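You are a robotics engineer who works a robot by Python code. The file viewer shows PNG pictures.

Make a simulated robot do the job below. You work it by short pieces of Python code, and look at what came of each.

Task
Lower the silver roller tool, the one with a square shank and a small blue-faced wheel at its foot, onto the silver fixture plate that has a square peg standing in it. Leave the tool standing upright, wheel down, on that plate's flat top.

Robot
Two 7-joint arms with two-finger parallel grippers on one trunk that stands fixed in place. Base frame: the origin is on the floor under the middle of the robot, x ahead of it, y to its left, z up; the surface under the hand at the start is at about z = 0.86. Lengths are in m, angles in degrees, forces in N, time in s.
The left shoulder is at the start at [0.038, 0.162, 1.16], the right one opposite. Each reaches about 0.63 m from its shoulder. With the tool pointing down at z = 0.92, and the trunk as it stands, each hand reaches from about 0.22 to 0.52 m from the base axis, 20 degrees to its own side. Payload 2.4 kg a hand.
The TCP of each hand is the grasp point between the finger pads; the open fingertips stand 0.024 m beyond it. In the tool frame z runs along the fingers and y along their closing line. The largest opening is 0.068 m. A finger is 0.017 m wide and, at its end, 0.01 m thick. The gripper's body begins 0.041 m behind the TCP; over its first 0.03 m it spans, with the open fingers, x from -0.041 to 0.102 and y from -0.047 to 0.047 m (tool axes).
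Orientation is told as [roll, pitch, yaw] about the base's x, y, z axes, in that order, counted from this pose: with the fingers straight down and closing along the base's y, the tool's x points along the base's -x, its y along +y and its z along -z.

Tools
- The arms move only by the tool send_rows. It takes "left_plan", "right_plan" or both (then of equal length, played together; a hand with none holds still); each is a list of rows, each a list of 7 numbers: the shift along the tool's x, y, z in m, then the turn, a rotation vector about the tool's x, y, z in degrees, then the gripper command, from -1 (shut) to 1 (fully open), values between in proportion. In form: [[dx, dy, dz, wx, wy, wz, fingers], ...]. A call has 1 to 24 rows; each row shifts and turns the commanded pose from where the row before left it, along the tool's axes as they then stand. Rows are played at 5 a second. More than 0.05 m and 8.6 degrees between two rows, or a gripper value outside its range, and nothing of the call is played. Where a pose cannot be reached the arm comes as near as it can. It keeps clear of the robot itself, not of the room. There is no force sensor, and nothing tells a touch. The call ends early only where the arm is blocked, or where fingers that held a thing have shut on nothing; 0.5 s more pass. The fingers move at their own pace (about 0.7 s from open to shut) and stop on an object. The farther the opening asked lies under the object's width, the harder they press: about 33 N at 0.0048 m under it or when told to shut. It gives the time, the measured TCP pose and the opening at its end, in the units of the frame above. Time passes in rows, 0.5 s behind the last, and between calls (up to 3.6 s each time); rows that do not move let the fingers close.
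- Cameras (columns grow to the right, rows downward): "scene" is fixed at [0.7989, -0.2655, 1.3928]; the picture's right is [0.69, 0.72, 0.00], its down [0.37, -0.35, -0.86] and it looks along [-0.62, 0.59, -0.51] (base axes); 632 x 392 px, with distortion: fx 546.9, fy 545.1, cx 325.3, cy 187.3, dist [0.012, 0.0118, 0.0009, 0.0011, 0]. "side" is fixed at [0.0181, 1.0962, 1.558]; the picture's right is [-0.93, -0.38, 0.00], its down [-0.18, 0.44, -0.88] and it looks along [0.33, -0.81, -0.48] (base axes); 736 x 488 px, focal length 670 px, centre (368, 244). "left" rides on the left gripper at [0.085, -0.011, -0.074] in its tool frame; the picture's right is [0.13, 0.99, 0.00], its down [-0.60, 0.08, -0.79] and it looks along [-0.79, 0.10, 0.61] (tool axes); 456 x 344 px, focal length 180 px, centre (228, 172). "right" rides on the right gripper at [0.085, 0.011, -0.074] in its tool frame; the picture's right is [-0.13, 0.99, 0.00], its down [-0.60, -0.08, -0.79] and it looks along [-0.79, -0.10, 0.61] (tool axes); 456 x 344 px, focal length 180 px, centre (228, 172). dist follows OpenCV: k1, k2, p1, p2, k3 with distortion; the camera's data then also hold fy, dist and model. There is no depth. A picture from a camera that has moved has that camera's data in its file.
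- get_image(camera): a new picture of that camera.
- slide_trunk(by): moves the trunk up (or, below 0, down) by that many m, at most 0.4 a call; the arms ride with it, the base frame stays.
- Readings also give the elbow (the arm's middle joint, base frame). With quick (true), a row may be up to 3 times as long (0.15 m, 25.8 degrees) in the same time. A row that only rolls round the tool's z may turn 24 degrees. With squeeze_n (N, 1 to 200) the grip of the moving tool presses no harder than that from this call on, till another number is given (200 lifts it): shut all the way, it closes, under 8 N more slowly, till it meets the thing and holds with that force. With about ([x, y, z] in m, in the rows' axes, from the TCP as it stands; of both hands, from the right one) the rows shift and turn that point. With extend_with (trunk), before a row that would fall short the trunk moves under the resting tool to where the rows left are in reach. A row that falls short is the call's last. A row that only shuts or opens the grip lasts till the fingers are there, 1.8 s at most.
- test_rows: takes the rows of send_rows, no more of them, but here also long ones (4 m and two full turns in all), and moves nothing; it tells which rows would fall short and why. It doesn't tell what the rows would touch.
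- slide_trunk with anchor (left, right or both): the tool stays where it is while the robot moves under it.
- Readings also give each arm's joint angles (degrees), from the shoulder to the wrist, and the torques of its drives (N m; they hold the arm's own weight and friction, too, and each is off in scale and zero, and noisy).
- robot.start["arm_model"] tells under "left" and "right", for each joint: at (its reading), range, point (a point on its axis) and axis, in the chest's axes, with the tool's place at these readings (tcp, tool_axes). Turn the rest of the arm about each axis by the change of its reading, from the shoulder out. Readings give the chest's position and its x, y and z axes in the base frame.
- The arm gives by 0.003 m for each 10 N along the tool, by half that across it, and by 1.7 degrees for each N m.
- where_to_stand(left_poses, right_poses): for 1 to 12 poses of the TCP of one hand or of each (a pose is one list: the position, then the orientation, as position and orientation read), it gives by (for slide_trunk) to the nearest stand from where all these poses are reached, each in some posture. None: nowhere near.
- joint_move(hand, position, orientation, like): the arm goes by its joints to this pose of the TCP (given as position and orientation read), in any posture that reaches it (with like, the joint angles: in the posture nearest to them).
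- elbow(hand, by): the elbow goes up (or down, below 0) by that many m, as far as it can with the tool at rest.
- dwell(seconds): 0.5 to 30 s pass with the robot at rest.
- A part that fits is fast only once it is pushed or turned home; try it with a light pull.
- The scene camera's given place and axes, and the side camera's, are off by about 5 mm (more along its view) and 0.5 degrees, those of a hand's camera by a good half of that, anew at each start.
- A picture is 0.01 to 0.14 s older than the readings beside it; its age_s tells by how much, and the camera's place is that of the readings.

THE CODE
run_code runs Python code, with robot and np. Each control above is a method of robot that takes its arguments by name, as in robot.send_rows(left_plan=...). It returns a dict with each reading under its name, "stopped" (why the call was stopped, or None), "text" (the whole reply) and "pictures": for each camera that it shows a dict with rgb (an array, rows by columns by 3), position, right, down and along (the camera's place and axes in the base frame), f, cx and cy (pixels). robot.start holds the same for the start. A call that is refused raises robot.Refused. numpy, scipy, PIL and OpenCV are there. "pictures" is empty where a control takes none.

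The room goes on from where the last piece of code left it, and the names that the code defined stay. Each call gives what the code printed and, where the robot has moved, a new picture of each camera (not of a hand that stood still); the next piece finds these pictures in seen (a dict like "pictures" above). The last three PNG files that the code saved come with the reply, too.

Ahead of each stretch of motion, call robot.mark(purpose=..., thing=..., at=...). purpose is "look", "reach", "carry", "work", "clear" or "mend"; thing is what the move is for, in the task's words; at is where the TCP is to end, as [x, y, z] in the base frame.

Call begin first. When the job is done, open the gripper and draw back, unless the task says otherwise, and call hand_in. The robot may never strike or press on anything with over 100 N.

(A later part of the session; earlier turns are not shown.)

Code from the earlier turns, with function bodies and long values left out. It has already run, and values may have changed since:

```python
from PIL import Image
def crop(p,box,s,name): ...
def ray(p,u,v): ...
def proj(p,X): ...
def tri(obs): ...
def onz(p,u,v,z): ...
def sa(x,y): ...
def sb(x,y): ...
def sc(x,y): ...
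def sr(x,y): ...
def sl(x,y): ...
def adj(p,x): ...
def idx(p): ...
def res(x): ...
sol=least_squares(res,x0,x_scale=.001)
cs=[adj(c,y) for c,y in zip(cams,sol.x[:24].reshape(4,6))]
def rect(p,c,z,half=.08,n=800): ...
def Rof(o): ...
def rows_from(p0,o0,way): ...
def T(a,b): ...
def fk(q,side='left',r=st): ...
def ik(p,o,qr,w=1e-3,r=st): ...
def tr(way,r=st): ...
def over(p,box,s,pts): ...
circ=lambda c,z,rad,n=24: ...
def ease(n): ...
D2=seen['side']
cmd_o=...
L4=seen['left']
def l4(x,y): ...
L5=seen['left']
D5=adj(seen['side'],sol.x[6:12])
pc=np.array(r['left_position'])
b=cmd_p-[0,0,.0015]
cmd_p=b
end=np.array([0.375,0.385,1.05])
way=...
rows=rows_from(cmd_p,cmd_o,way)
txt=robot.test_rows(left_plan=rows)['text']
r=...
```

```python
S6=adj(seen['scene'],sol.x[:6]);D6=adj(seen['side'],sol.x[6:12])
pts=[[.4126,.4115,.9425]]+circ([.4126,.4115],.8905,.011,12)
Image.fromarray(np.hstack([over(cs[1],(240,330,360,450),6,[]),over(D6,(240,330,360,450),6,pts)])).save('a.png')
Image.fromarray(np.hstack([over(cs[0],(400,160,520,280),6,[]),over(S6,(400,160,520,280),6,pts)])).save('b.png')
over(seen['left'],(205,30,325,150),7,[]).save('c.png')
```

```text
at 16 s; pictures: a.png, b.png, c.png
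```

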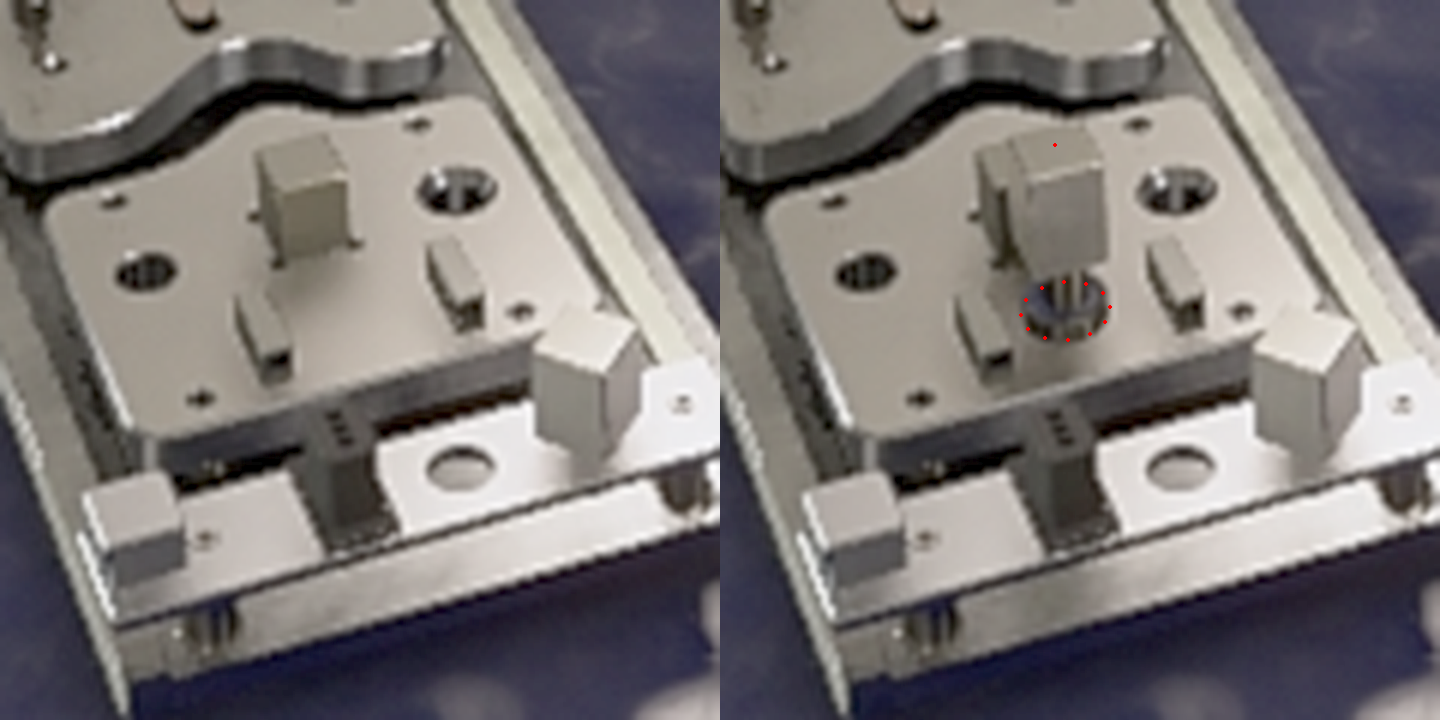

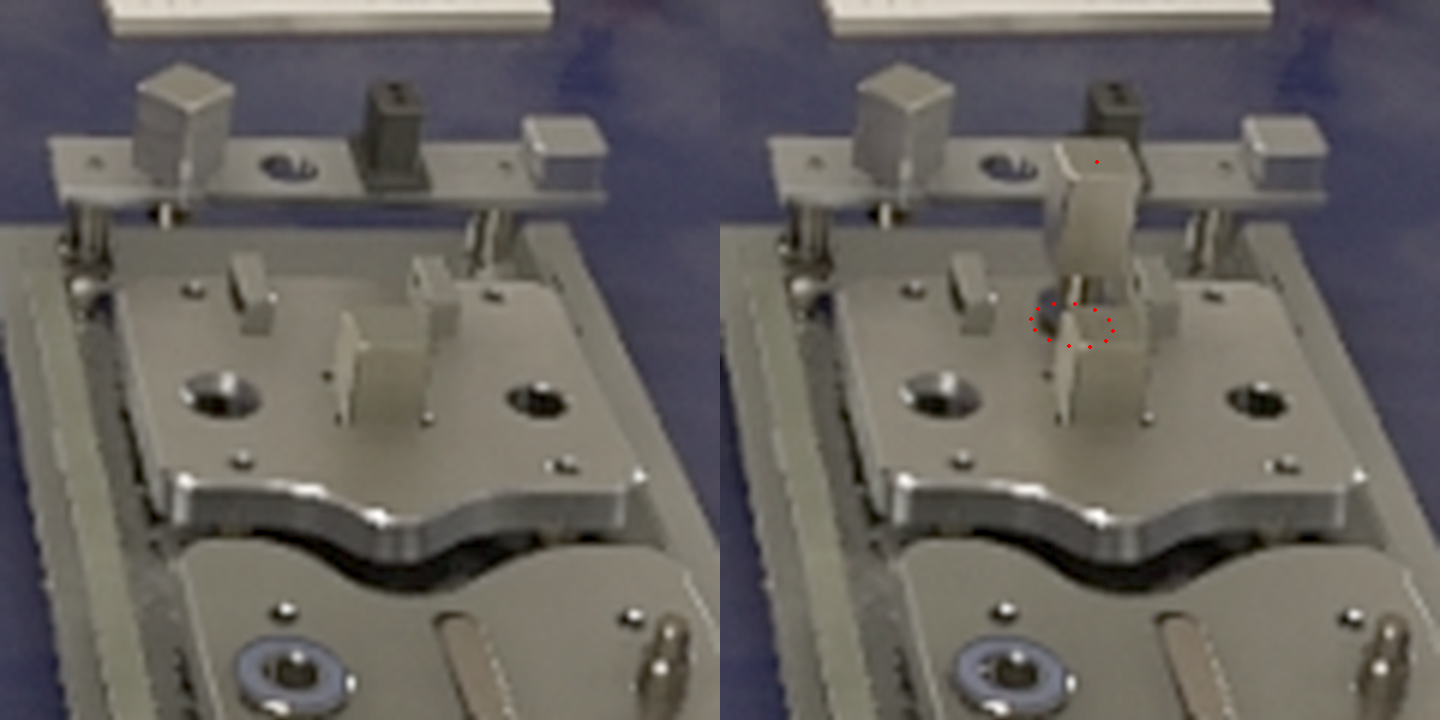

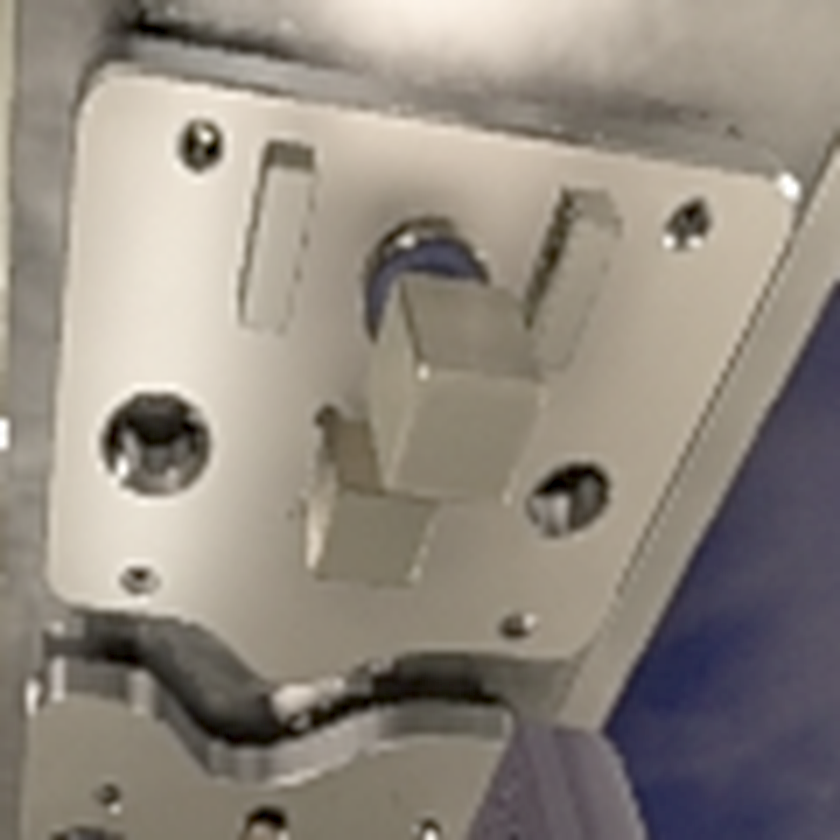

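Request:
hand_in()

```text
Handed in.
```

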